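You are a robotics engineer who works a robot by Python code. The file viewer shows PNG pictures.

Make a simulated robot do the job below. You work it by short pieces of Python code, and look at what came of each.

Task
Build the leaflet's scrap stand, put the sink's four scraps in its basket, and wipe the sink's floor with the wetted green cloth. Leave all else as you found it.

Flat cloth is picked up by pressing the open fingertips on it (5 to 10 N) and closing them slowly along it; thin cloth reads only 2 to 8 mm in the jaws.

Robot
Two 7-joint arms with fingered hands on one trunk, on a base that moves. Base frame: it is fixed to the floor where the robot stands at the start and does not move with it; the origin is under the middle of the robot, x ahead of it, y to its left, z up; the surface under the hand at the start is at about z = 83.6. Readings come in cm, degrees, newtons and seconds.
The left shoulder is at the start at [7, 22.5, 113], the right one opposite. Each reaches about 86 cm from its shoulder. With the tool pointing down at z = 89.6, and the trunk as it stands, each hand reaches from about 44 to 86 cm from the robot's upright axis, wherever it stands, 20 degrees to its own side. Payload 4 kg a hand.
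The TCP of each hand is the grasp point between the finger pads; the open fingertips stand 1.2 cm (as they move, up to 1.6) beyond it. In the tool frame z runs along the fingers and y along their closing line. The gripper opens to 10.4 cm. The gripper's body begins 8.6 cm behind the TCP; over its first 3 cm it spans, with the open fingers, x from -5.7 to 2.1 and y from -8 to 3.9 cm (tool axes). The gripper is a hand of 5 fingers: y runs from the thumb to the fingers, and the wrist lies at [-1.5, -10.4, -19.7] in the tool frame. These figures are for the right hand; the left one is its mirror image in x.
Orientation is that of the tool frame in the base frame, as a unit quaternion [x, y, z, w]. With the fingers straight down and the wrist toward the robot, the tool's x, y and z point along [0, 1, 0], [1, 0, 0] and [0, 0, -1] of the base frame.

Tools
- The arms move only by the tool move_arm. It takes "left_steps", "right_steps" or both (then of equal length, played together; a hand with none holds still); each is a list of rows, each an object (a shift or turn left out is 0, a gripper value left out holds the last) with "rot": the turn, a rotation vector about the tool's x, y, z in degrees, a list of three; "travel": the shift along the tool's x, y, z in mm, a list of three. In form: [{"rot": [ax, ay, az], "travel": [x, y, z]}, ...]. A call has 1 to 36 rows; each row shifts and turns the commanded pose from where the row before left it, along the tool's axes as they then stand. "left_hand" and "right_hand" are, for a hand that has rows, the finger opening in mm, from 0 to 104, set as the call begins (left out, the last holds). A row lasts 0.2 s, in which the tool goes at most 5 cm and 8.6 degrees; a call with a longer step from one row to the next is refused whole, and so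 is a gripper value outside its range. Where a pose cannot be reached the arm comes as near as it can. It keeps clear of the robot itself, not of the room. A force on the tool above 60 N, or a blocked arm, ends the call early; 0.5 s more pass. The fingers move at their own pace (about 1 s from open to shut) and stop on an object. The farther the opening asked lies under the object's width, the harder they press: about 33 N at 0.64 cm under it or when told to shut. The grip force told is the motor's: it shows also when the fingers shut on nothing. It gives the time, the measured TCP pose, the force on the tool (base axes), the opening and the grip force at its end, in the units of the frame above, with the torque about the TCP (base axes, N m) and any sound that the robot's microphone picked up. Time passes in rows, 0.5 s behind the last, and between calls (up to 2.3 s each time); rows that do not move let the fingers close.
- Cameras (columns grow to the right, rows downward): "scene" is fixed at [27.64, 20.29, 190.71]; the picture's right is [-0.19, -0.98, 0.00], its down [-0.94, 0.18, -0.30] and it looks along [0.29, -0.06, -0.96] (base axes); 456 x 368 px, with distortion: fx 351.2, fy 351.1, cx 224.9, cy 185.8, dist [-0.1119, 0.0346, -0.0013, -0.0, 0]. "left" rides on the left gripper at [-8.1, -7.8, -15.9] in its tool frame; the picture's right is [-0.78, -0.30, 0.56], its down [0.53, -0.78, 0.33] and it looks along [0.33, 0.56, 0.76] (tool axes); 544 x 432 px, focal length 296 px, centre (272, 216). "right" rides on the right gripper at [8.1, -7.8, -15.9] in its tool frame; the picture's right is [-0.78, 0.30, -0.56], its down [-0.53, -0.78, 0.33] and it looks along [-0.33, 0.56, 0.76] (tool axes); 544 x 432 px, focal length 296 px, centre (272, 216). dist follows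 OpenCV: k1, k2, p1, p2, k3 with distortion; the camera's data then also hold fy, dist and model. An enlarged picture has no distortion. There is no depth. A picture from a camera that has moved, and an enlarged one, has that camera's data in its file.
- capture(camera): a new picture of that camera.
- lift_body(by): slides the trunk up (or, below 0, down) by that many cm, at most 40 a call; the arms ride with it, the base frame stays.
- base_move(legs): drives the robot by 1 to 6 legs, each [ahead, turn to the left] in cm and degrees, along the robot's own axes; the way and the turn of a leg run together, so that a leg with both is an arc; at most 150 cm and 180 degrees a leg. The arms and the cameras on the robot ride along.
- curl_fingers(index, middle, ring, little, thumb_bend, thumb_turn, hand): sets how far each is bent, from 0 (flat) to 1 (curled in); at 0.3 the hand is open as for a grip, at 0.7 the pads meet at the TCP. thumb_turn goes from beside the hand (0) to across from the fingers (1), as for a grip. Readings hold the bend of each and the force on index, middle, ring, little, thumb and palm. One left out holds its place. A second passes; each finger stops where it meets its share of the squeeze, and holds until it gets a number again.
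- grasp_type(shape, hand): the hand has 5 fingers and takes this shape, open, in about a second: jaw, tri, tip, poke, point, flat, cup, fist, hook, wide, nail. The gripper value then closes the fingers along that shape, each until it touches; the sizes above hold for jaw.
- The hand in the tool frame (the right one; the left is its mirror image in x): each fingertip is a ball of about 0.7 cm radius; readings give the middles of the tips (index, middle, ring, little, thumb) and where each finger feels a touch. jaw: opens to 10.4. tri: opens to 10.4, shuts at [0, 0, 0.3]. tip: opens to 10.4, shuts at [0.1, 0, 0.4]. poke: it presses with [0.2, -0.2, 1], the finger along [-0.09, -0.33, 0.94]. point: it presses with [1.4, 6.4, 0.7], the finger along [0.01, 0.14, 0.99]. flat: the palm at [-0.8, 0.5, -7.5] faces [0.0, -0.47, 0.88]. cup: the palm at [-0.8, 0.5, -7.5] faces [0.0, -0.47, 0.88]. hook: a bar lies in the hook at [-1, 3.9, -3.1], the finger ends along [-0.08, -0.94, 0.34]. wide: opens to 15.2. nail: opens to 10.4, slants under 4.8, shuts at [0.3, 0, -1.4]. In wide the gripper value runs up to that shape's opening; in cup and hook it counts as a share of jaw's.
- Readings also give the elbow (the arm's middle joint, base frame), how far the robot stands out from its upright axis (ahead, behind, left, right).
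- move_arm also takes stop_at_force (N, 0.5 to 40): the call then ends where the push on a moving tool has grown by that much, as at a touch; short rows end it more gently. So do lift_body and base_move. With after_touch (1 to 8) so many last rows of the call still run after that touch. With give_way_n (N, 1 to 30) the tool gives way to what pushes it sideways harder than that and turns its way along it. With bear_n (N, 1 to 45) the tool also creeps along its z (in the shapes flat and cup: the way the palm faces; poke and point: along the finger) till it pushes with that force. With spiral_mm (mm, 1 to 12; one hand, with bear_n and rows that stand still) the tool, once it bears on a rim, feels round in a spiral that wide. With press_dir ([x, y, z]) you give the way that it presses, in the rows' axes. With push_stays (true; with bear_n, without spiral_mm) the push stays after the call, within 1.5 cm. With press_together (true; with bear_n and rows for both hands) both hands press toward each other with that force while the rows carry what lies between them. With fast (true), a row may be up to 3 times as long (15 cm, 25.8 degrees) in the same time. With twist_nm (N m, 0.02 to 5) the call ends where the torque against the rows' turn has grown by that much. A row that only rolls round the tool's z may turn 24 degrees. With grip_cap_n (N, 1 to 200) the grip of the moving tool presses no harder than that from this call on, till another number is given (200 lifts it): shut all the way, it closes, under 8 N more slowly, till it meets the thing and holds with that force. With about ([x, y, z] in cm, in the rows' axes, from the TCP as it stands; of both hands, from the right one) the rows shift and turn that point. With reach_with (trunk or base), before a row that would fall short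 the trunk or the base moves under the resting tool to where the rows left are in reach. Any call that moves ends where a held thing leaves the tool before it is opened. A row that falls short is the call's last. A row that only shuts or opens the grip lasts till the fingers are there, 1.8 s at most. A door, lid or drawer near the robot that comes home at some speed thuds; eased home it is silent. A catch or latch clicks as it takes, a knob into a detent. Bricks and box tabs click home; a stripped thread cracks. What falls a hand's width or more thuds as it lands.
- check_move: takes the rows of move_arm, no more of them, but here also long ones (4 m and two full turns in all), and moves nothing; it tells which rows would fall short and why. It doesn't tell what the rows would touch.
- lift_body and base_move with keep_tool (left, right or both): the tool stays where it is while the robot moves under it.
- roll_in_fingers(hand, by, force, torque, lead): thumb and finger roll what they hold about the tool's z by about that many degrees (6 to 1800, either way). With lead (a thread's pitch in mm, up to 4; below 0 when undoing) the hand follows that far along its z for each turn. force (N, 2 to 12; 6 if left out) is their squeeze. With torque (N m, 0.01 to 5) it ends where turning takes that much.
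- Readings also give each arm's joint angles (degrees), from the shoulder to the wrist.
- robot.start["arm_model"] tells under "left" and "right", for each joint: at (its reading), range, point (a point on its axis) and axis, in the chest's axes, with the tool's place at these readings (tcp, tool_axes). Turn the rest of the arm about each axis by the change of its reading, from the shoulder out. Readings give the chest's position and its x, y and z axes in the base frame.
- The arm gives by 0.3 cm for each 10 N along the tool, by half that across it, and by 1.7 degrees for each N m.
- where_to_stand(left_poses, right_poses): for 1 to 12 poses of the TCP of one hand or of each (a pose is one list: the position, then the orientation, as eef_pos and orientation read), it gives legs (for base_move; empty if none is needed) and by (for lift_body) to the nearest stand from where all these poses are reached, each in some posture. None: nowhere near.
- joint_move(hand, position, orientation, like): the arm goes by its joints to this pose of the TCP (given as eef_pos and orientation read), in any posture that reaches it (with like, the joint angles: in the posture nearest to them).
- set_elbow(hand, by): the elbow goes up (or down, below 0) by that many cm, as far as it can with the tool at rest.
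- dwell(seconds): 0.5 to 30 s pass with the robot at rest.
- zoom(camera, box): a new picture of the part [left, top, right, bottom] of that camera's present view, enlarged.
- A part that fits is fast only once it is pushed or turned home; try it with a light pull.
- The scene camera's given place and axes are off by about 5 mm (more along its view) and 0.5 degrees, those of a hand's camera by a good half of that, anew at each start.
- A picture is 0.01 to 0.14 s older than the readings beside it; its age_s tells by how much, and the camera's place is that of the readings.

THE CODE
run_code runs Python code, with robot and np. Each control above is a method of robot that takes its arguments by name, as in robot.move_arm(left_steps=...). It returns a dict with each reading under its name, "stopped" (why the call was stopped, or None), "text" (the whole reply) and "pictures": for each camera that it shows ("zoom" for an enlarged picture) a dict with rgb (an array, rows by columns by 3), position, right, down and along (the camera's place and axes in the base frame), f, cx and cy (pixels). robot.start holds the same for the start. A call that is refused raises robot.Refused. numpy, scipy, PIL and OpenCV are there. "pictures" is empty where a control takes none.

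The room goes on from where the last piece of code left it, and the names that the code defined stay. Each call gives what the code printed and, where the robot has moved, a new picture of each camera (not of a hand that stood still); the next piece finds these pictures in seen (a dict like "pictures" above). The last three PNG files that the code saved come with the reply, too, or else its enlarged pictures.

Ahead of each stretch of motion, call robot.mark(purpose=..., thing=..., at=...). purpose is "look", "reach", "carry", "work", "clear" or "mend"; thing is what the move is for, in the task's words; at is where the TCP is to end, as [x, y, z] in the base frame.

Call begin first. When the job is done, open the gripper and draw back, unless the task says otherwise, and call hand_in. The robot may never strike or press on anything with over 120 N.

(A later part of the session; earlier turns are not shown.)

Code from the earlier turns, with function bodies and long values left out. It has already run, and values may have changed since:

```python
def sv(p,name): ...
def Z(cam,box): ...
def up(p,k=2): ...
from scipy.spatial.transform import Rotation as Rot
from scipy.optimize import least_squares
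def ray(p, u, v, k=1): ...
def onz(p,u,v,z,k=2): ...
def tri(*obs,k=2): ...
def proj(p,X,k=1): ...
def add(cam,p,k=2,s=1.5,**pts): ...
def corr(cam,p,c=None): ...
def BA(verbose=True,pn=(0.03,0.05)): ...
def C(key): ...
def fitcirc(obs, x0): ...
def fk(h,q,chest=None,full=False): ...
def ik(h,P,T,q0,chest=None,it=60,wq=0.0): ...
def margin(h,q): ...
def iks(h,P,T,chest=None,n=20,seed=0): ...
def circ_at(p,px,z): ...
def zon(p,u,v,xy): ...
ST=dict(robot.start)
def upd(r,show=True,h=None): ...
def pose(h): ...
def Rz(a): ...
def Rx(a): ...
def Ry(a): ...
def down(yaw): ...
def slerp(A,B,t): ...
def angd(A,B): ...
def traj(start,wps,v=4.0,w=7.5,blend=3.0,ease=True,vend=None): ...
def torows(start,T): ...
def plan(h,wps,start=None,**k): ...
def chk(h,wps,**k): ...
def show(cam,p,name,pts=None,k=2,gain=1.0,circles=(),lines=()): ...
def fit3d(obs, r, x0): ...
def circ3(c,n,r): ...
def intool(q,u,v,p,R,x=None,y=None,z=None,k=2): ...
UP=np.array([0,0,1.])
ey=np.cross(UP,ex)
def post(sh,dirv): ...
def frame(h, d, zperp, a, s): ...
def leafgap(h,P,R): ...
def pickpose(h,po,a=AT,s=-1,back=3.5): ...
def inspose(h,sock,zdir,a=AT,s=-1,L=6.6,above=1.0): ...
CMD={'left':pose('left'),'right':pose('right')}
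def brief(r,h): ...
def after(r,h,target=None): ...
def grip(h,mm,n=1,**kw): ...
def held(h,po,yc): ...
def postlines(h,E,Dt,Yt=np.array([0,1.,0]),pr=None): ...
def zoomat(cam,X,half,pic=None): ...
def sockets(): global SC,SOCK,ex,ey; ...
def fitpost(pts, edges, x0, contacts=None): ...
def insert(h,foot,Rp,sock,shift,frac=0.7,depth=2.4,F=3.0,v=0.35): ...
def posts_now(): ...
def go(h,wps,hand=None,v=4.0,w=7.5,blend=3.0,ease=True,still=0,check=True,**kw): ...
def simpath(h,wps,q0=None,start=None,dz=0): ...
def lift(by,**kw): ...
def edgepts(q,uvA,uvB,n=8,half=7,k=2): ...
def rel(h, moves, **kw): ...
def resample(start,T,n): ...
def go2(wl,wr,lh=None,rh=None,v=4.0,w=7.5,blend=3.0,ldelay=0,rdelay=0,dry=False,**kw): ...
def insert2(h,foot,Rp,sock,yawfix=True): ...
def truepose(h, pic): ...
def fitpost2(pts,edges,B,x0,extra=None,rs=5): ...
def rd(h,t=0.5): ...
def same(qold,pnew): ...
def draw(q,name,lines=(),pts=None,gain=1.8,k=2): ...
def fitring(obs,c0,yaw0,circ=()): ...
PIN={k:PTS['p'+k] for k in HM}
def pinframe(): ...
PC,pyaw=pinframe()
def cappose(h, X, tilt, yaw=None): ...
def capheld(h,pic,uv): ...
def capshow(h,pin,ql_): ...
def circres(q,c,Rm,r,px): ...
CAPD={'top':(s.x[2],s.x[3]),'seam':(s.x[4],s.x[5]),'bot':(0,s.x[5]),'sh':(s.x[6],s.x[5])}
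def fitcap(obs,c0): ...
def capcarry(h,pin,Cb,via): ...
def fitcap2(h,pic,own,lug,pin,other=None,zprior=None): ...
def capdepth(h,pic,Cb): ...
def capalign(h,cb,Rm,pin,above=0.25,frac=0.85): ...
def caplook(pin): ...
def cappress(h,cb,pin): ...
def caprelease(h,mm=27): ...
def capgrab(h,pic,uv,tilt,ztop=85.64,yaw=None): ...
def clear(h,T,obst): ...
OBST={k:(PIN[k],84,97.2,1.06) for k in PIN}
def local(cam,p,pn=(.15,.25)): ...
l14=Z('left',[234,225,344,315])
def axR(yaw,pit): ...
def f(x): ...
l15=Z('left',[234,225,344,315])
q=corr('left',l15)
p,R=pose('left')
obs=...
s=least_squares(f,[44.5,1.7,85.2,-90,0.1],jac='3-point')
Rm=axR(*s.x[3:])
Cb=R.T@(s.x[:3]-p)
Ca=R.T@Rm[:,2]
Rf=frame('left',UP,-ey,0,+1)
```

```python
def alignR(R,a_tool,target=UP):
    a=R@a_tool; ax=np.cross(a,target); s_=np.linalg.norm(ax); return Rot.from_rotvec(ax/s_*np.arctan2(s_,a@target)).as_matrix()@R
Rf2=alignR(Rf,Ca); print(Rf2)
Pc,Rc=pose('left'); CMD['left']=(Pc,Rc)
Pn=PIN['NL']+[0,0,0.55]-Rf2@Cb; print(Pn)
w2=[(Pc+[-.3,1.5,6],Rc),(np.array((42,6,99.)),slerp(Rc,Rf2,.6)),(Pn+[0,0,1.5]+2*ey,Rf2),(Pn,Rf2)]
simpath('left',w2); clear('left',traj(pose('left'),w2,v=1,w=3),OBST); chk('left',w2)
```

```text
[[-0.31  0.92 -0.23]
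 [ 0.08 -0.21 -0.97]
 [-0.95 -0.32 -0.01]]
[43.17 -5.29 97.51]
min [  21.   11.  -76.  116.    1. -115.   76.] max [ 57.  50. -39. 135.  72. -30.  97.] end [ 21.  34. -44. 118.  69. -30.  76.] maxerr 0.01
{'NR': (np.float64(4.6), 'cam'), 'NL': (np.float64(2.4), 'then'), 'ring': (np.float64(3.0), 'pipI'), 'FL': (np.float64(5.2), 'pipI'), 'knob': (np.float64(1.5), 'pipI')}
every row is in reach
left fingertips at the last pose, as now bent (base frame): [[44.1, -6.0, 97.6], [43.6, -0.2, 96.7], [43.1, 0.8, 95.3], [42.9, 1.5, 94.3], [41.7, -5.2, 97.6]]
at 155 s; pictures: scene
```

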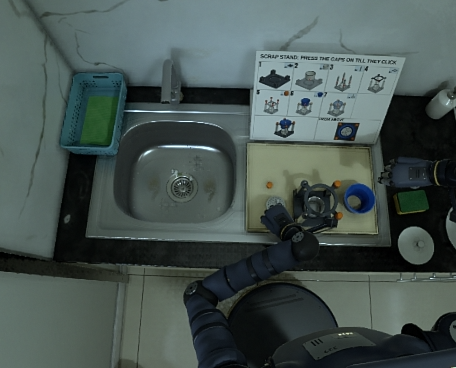

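```python
robot.mark(purpose='carry',thing='cap',at=list(Pn-[0,0,1.3]))
r=go('left',w2,v=3.0,blend=2.5)
print(ST['left_touch'],ST['left_fingertips'])
la,qb=caplook('NL')
```

```text
t=158.9 left pos=[43.06, -5.58, 97.44] F=[-0.2, -0.2, 0.6] T=[0.01, 0.04, 0.01] w=1.3 gf=10.3 ff=[9.9, 0.1, 0.1, 0.0, 10.0, 0.0] q=[24.5, 36.6, -50.1, 117.3, 68.3, -25.3, 79.7] elbow=[19.44, 40.99, 94.62] chest=[0.07, 0.06, 118.92]
  tips [[-0.19, 1.18, 0.39], [0.92, -0.26, -5.89], [2.44, -0.41, -6.64], [3.7, -0.5, -7.11], [-0.1, -1.42, 0.16]] touch [[-0.29, 0.77, 0.27], None, None, None, [-0.1, -0.9, 0.28]]
  err [-0.11 -0.29 -0.07] 0.4 rows 16
[[-0.29, 0.77, 0.27], None, None, None, [-0.1, -0.9, 0.28]] [[-0.19, 1.18, 0.39], [0.92, -0.26, -5.89], [2.44, -0.41, -6.64], [3.7, -0.5, -7.11], [-0.1, -1.42, 0.16]]
at 159 s; pictures: scene, left, a.png, b.png
```

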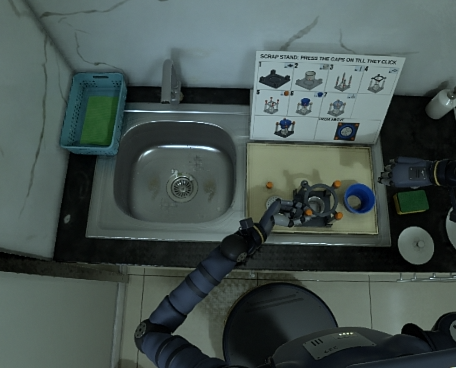

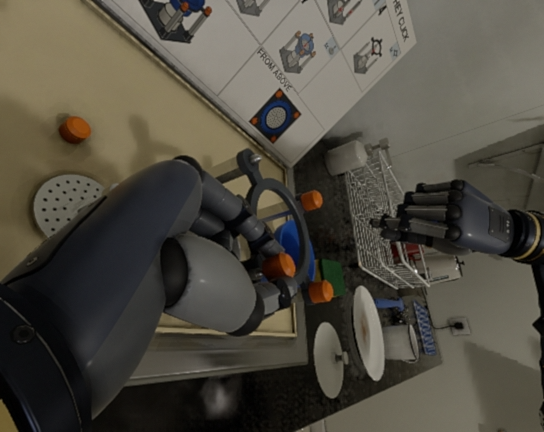

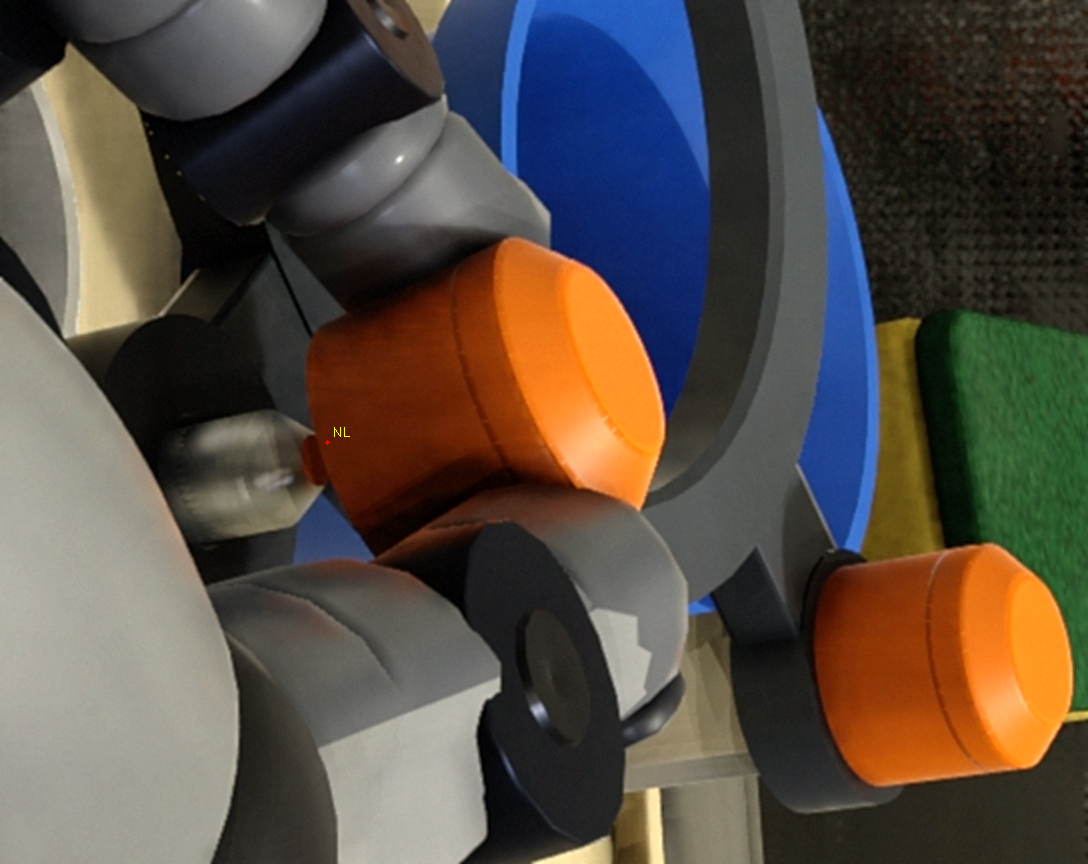

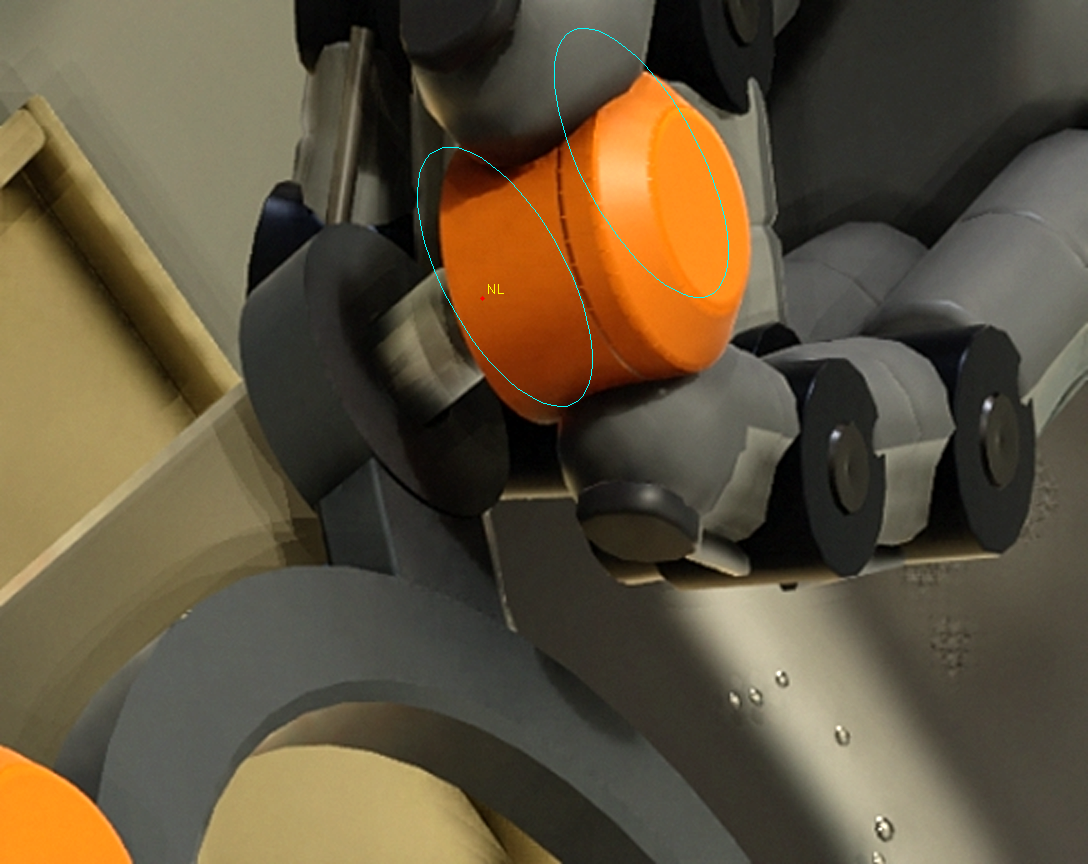

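```python
def shiftcam(q,x):
    R=np.stack([q['right'],q['down'],q['along']],1); q2=dict(q); q2['position']=np.array(q['position'])+R@x[:3]
    q2['right'],q2['down'],q2['along']=(R@Rot.from_rotvec(np.radians(x[3:6])).as_matrix()).T; return q2
I3=np.eye(3)
def jointcap(views,pin,c0=None):
    # views: (q, prior, capobs, fixed circles [(centre,r,px,sd)], points [(X,uv,sd)])
    def f(x):
        Rm=Rot.from_rotvec(np.radians([x[3],x[4],0])).as_matrix(); r=[]
        for i,(q0,pr,own,fx,pts) in enumerate(views):
            xc=x[5+6*i:11+6*i]; q=shiftcam(q0,xc)
            for k,px in own.items(): r+=[e/2.5 for e in circres(q,x[:3]+CAPD[k][0]*Rm[:,2],Rm,CAPD[k][1],px)]
            for c,rr,px,sd in fx: r+=[e/sd for e in circres(q,np.array(c),I3,rr,px)]
            for X,uv,sd in pts: r+=list((proj(q,X,2)[0]-uv)/sd)
            r+=list(xc/np.array([pr[0]]*3+[pr[1]]*3))
        return r+list(x[3:5]/8)
    s=least_squares(f,np.r_[PIN[pin]+[0,0,.5],.1,.1,np.zeros(6*len(views))+1e-3],jac='3-point'); sdv=np.sqrt(np.diag(np.linalg.inv(s.jac.T@s.jac)))
    print('offset to pin',PIN[pin]-s.x[:3],'tilt',s.x[3:5],'sd',sdv[:5],'cams',s.x[5:],'\nres',np.round(s.fun,1))
    return s.x[:3],Rot.from_rotvec(np.radians([s.x[3],s.x[4],0])).as_matrix(),[shiftcam(v[0],s.x[5+6*i:11+6*i]) for i,v in enumerate(views)]
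zt=95.65; ringc=np.r_[PC[:2],zt]; nr=np.r_[PIN['NR'][:2],zt]
vL=(corr('left',la),(.2,.35),{'top':[(560,285),(580,262),(600,405),(660,430),(648,452)],'seam':[(452,300),(465,375),(505,470)],'sh':[(492,275),(510,380),(570,480)],'bot':[(307,375),(320,450),(360,535)]},
 [(np.r_[PIN['NL'][:2],zt],1.06,[(105,375),(140,327),(185,314)],3),(nr+[0,0,1.55],.61,[(1010,610),(1030,580),(1072,660),(1060,708),(1022,690)],6),(nr+[0,0,1.0],.9,[(928,620),(940,700),(978,768),(940,555)],6),
  (ringc,3.93,[(750,0),(770,150),(768,290),(735,420),(660,500)],6),(ringc,4.75,[(802,0),(826,150),(822,330),(800,460)],6)],[(PIN['NL'],(315,461),3)])
vR=(qb,(.06,.12),{'top':[(648,170),(675,106),(750,240),(728,315),(670,265)],'seam':[(558,170),(578,280),(635,375)],'sh':[(592,160),(610,280),(680,372)],'bot':[(440,225),(465,330),(535,418)]},
 [(np.r_[PIN['NL'][:2],zt],1.06,[(305,270),(335,227),(345,390),(410,485),(480,514),(508,460)],3),(ringc,3.93,[(257,740),(320,692),(400,680),(500,712),(600,790)],6),(ringc,4.75,[(200,608),(300,568),(520,632),(620,715),(740,850)],6)],[])
cb,Rm,qs=jointcap([vL,vR],'NL')
for q,n in zip(qs,('a.png','b.png')): draw(q,n,lines=[circ3(cb+hh*Rm[:,2],Rm[:,2],rr) for hh,rr in CAPD.values()]+[circ3(np.r_[PIN['NL'][:2],zt],UP,1.06),circ3(np.r_[PIN['NL'][:2],zt],UP,.45),circ3(ringc,UP,3.93),circ3(ringc,UP,4.75)],pts={'pin':PIN['NL'],'cb':cb})
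```

```text
offset to pin [ 0.04  0.2  -0.41] tilt [ 9.12 11.04] sd [0.02 0.02 0.01 0.55 0.6 ] cams [ 0.01 -0.08 -0.03  0.07  0.37  0.44 -0.01 -0.02 -0.03  0.04 -0.03 -0.06] 
res [ 1.7 -1.4  2.6 -1.6  1.   1.1  0.7 -0.2 -2.6 -4.8 -2.3  1.2  0.4  0.6 -1.2 -0.   0.7  1.   0.9 -1.   0.5  0.5  0.4  0.1 -0.6  0.2  1.3  1.9  1.8
  1.1  0.  -1.  -0.8  0.3 -0.2 -2.  -0.5  0.1 -0.4 -0.2  0.2  1.1  1.2  0.5 -1.7 -1.4 -1.2  0.5  0.6  1.1  0.  -1.5 -3.7 -2.5 -0.7  0.9  2.6 -0.3
  1.6  2.2  0.3  0.7  1.3  0.5  0.  -0.5 -0.3  1.   0.3  0.4 -0.1  0.5  0.6 -0.2 -0.3 -0.4  0.3 -0.2 -0.5  1.1  1.4]
at 159 s; pictures: a.png, b.png
```

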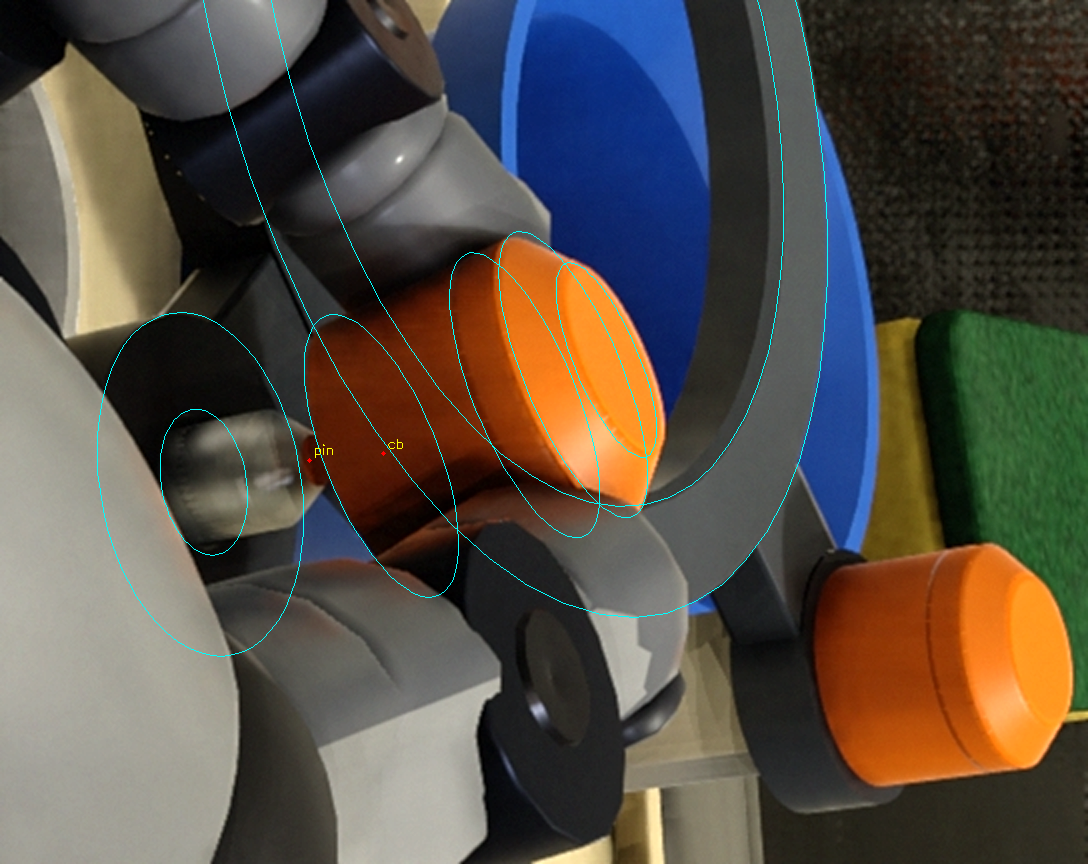

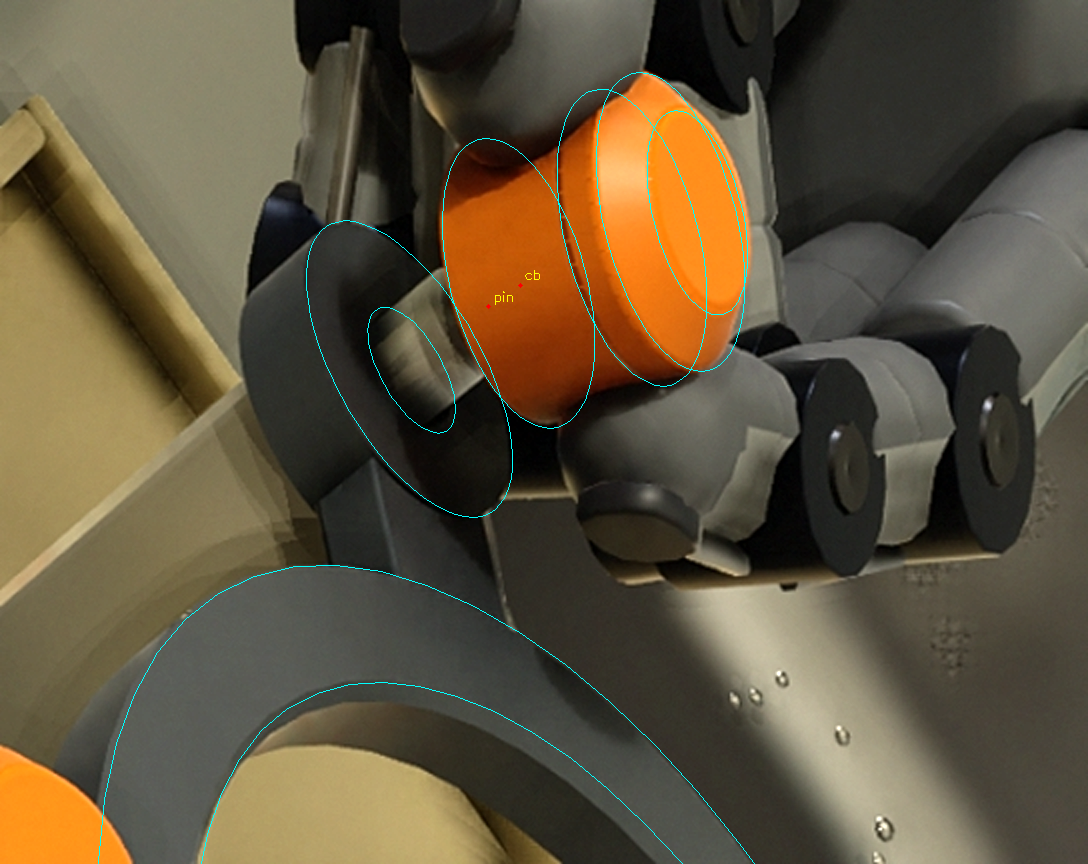

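```python
CMD['left']=pose('left')
r=capalign('left',cb,Rm,'NL',above=0.25,frac=0.92)
print(ST['left_touch'],ST['left_fingertips'])
la,qb=caplook('NL')
```

```text
t=161.0 left pos=[43.1, -5.19, 97.44] F=[0.0, 0.7, 0.3] T=[0.0, 0.0, 0.0] w=1.23 gf=7.3 ff=[7.4, 0.0, 0.0, 0.0, 7.6, 0.0] q=[18.8, 34.4, -47.6, 112.1, 102.5, -17.0, 34.0] elbow=[17.51, 40.25, 92.9] chest=[0.1, 0.06, 118.92]
  tips [[-0.09, 1.06, 0.41], [0.92, -0.26, -5.89], [2.44, -0.41, -6.64], [3.7, -0.5, -7.11], [-0.15, -1.31, 0.31]] touch [[-0.07, 0.8, 0.21], None, None, None, [-0.17, -0.84, 0.3]]
  err [0.11 0.1  0.13] 0.71 rows 9
[[-0.07, 0.8, 0.21], None, None, None, [-0.17, -0.84, 0.3]] [[-0.09, 1.06, 0.41], [0.92, -0.26, -5.89], [2.44, -0.41, -6.64], [3.7, -0.5, -7.11], [-0.15, -1.31, 0.31]]
at 161 s; pictures: scene, left, a.png, b.png
```

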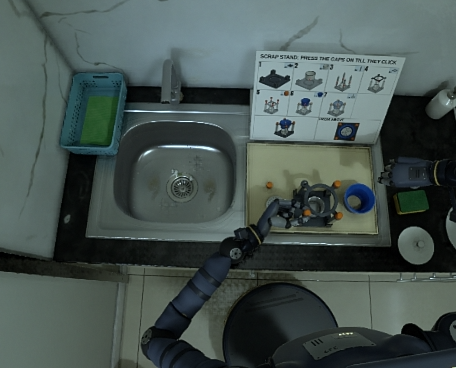

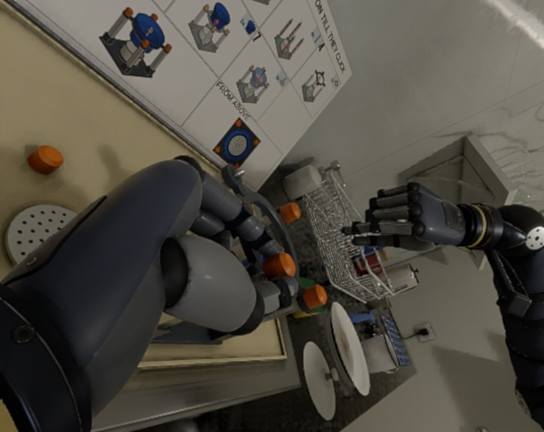

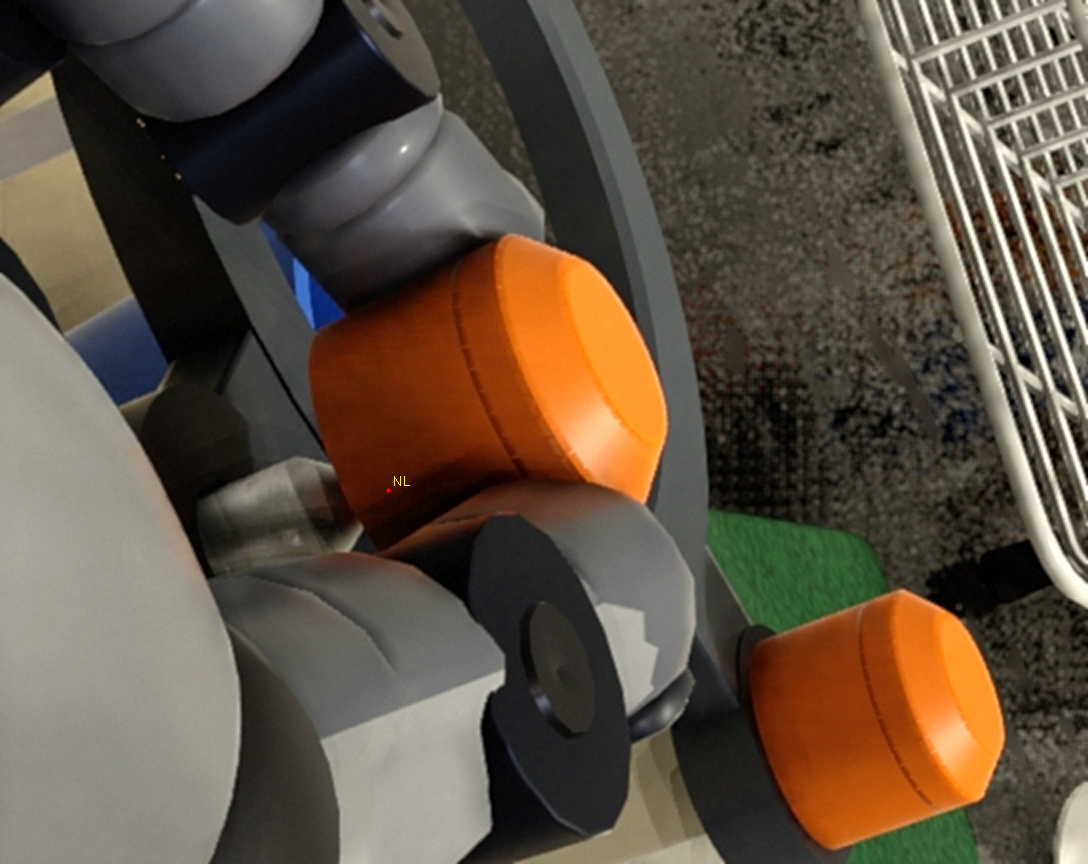

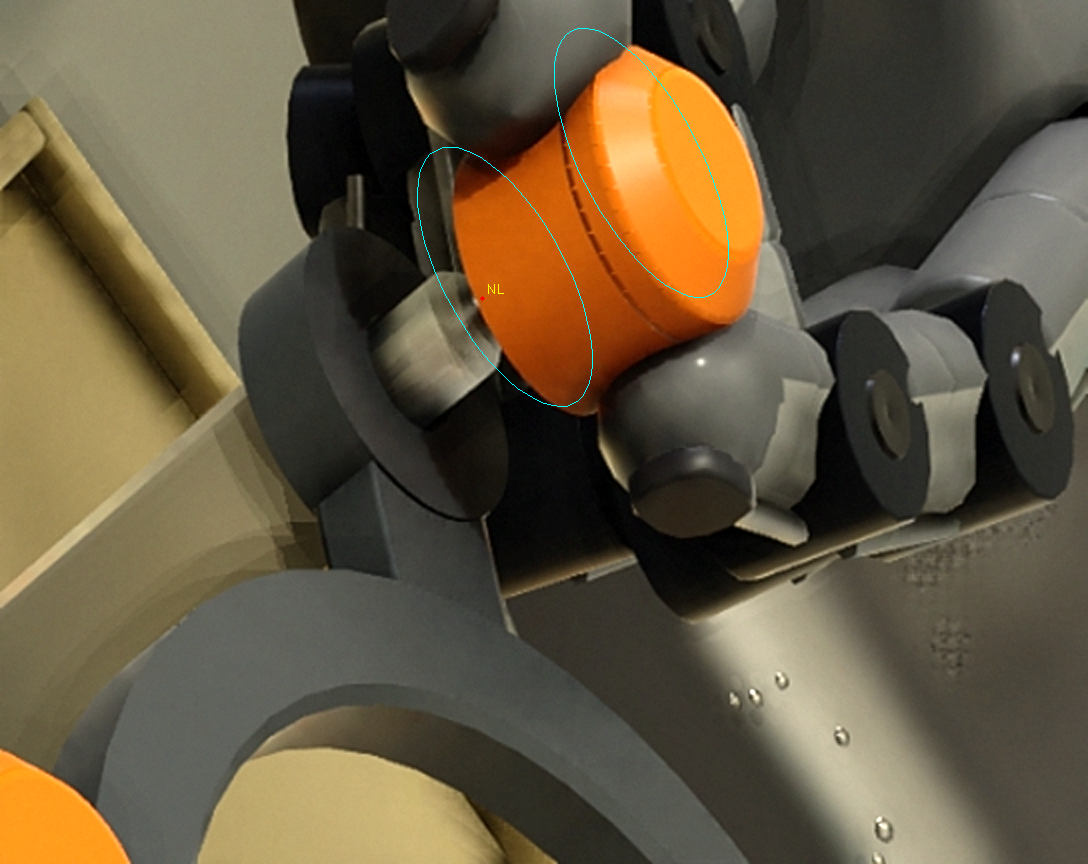

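```python
vL=(corr('left',la),(.2,.35),{'top':[(565,280),(580,260),(600,378),(666,425),(652,447)],'seam':[(453,290),(472,380),(520,473)],'sh':[(495,270),(520,378),(588,480)],'bot':[(309,370),(328,460),(368,538)]},
 [(np.r_[PIN['NL'][:2],zt],1.06,[(140,440),(165,392),(205,388)],4),(nr+[0,0,1.55],.61,[(938,625),(950,608),(1002,715),(995,752),(965,720)],6),(nr+[0,0,1.0],.9,[(858,630),(880,725),(930,807)],6),
  (ringc,3.93,[(525,0),(580,100),(625,220),(650,340)],10),(ringc,4.75,[(572,0),(640,170),(690,350),(708,500)],8)],[(PIN['NL'],(358,490),10)])
vR=(qb,(.06,.12),{'top':[(652,100),(675,66),(762,205),(750,256),(690,210)],'seam':[(563,145),(598,250),(668,337)],'sh':[(590,110),(625,230),(715,322)],'bot':[(453,205),(490,325),(575,414)]},
 [(np.r_[PIN['NL'][:2],zt],1.06,[(305,270),(335,230),(345,392),(410,490),(480,520),(508,465)],3),(ringc,3.93,[(257,742),(320,695),(400,684),(500,715),(600,793)],6),(ringc,4.75,[(200,608),(300,571),(520,636),(620,718),(740,853)],6)],[])
cb,Rm,qs=jointcap([vL,vR],'NL')
for q,n in zip(qs,('a.png','b.png')): draw(q,n,lines=[circ3(cb+hh*Rm[:,2],Rm[:,2],rr) for hh,rr in CAPD.values()]+[circ3(np.r_[PIN['NL'][:2],zt],UP,1.06),circ3(np.r_[PIN['NL'][:2],zt],UP,.38),circ3(np.r_[PIN['NL'][:2],zt+.55],UP,.38),circ3(ringc,UP,3.93),circ3(ringc,UP,4.75)],pts={'pin':PIN['NL'],'cb':cb})
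```

```text
offset to pin [-0.12 -0.08 -0.39] tilt [1.85 2.67] sd [0.02 0.03 0.01 0.56 0.58] cams [ 0.14  0.    0.13  0.07  0.41  0.47 -0.01 -0.03 -0.01  0.07 -0.03 -0.04] 
res [ 2.5 -0.3  3.8 -1.   1.3  0.4 -0.2  0.2 -2.5 -4.3 -1.4  0.5 -0.1 -0.1 -0.1  0.9  0.5  0.5 -0.8 -0.5  0.3  0.1 -0.2 -0.6 -0.7  1.4  0.5  0.3  0.6
 -0.2  0.1  0.3  0.3 -1.1  0.9  0.7  0.   0.6  0.2  1.2  1.4  1.5 -2.1 -1.5 -0.1  2.6  0.6  0.5 -0.3 -2.8 -4.  -2.  -0.4  0.2  0.4 -0.3  1.4  2.6
  0.1 -0.1  1.3  0.3 -0.1 -0.5 -0.5  0.9 -0.2  0.2 -0.1  0.4  0.5 -0.2 -0.5 -0.1  0.6 -0.3 -0.3  0.2  0.3]
at 161 s; pictures: a.png, b.png
```

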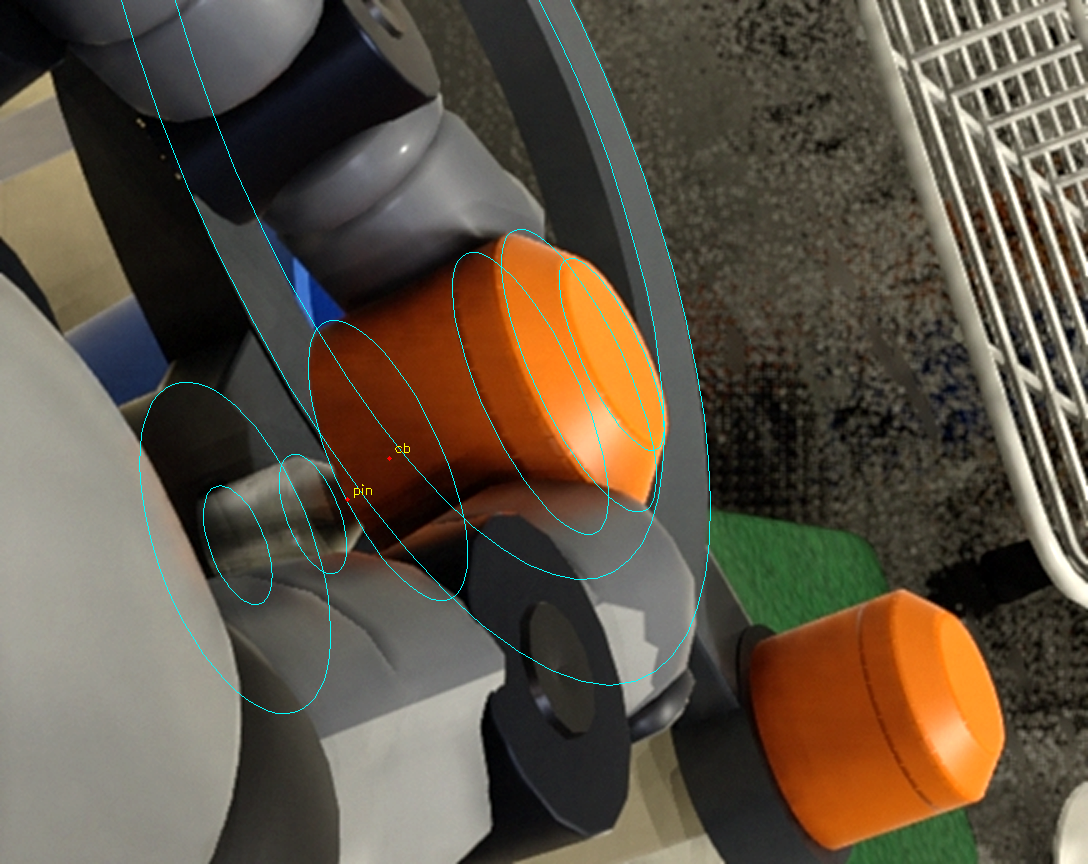

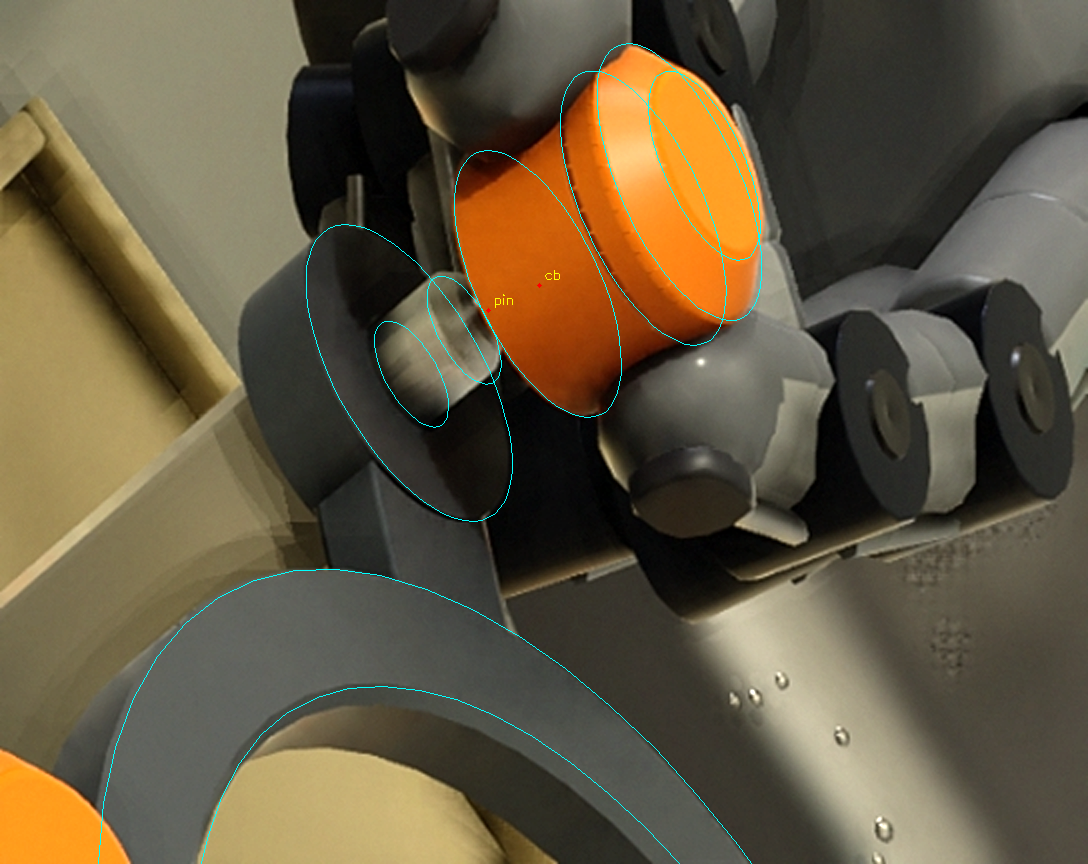

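```python
h='left'; robot.mark(purpose='work',thing='cap',at=list(pose(h)[0]-[0,0,1.2]))
d=PIN['NL']-cb; dz=-d[2]; d[2]=0; z0=pose(h)[0][2]
r=rel(h,[d]+[[0,0,-.2]]*5,stop_at_force=4); print('on',z0-pose(h)[0][2]-dz,r['stopped'],r.get('heard'))
print(ST['left_touch'],ST['left_fingertips'])
la,qb=caplook('NL')
```

```text
t=163.4 left pos=[42.81, -5.09, 96.23] F=[-0.1, -0.5, 2.3] T=[-0.01, -0.07, 0.02] w=1.23 gf=12.1 ff=[10.1, 0.2, 0.0, 0.1, 9.7, 0.0] q=[16.5, 33.0, -45.9, 110.9, 104.4, -18.5, 29.9] elbow=[16.46, 39.64, 91.94] chest=[0.08, 0.07, 118.92]
  tips [[-0.09, 1.06, 0.41], [0.92, -0.26, -5.89], [2.44, -0.41, -6.64], [3.7, -0.5, -7.11], [-0.24, -1.4, 0.2]] touch [[-0.05, 0.8, 0.36], None, None, None, [-0.13, -0.94, 0.31]]
on 0.8236041665840617 None None
[[-0.05, 0.8, 0.36], None, None, None, [-0.13, -0.94, 0.31]] [[-0.09, 1.06, 0.41], [0.92, -0.26, -5.89], [2.44, -0.41, -6.64], [3.7, -0.5, -7.11], [-0.24, -1.4, 0.2]]
at 163 s; pictures: scene, left, a.png, b.png
```

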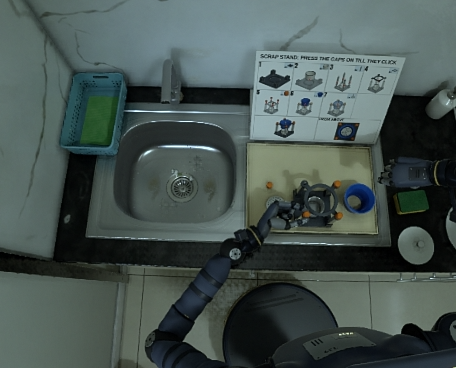

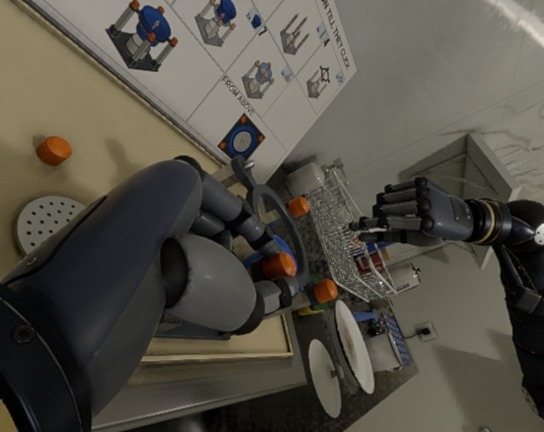

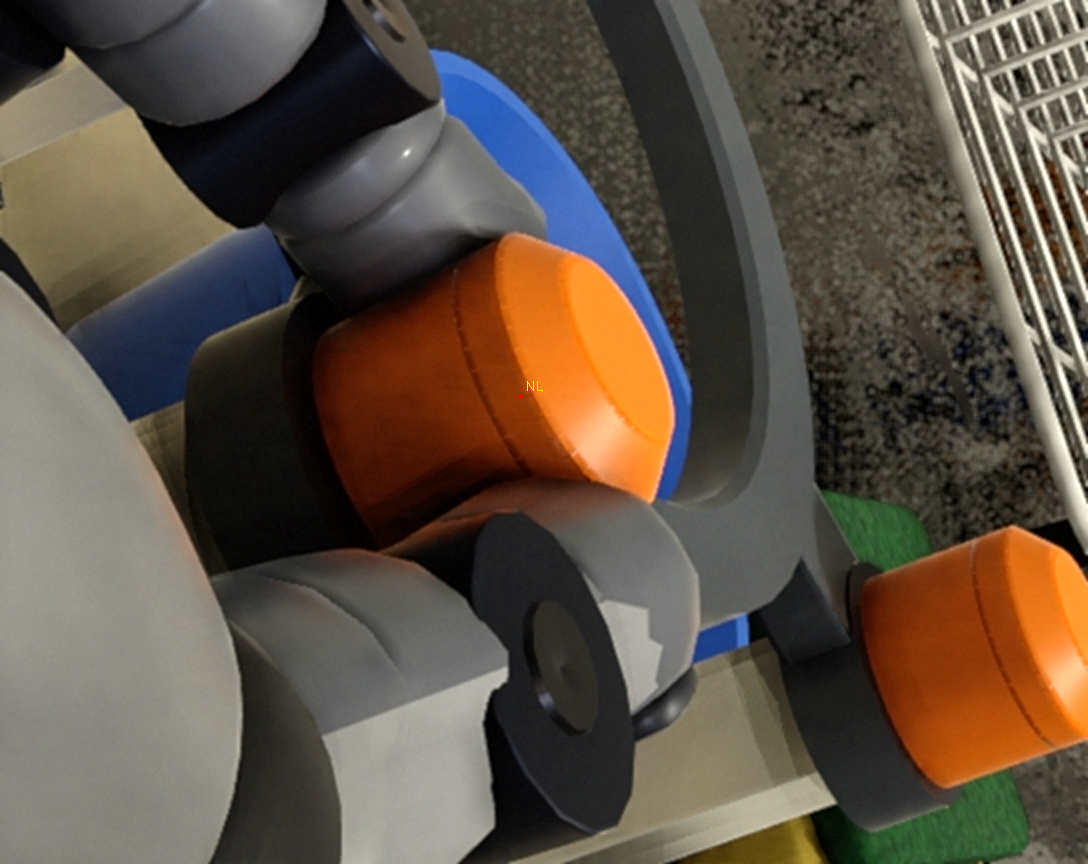

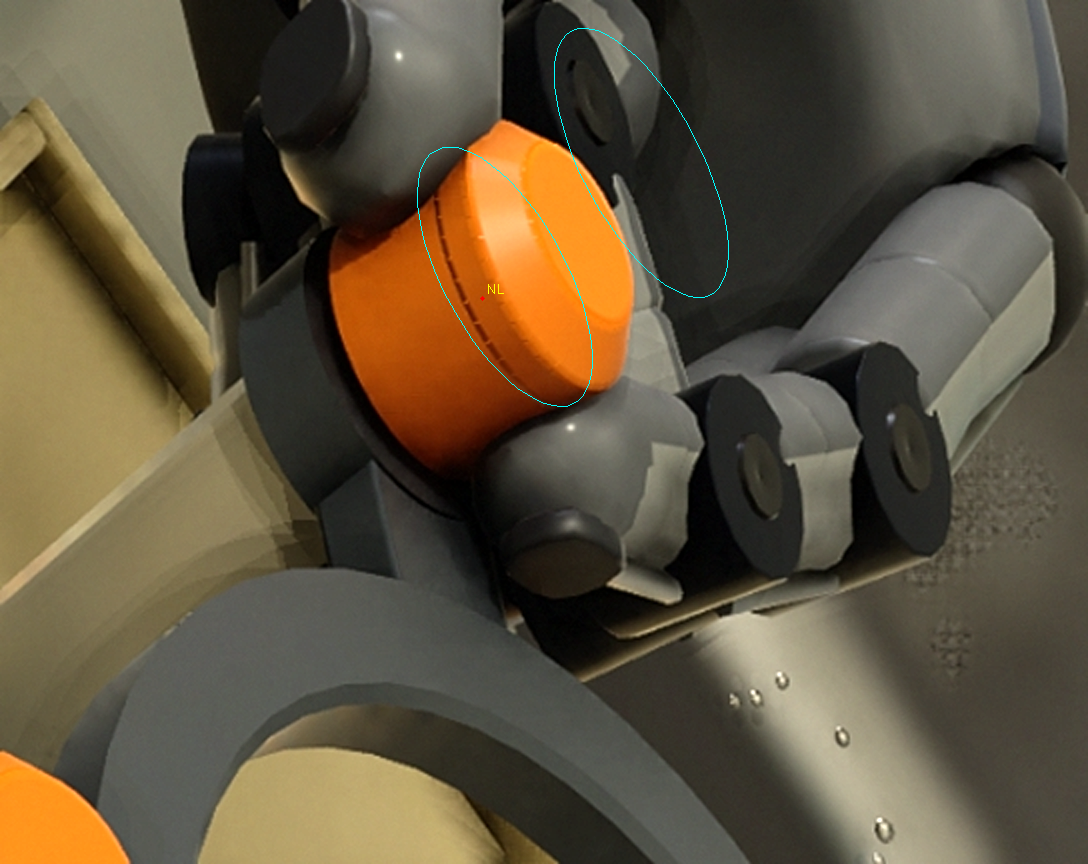

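```python
r=rel(h,[[0,0,-.12]]*6,stop_at_force=10,grip_cap_n=22); print('on',z0-pose(h)[0][2]-dz,r['stopped'],r.get('heard'))
la,qb=caplook('NL')
```

```text
t=164.8 left pos=[42.9, -5.18, 96.09] F=[0.7, 0.0, 10.8] T=[-0.05, -0.08, -0.02] w=1.08 gf=22.2 ff=[23.7, 0.0, 0.0, 0.0, 20.6, 0.1] q=[15.4, 32.1, -44.8, 110.2, 105.7, -19.5, 27.7] elbow=[16.03, 39.01, 91.5] chest=[-0.11, -0.0, 119.0]
  tips [[-0.23, 1.09, 0.45], [0.92, -0.26, -5.89], [2.57, -0.52, -6.55], [3.7, -0.5, -7.11], [-0.11, -1.34, 0.19]] touch [[-0.1, 0.81, 0.3], None, None, None, [-0.22, -1.01, 0.19]]
  >> heard: snap
on 0.9636041665840622 None snap
at 165 s; pictures: scene, a.png, b.png
```

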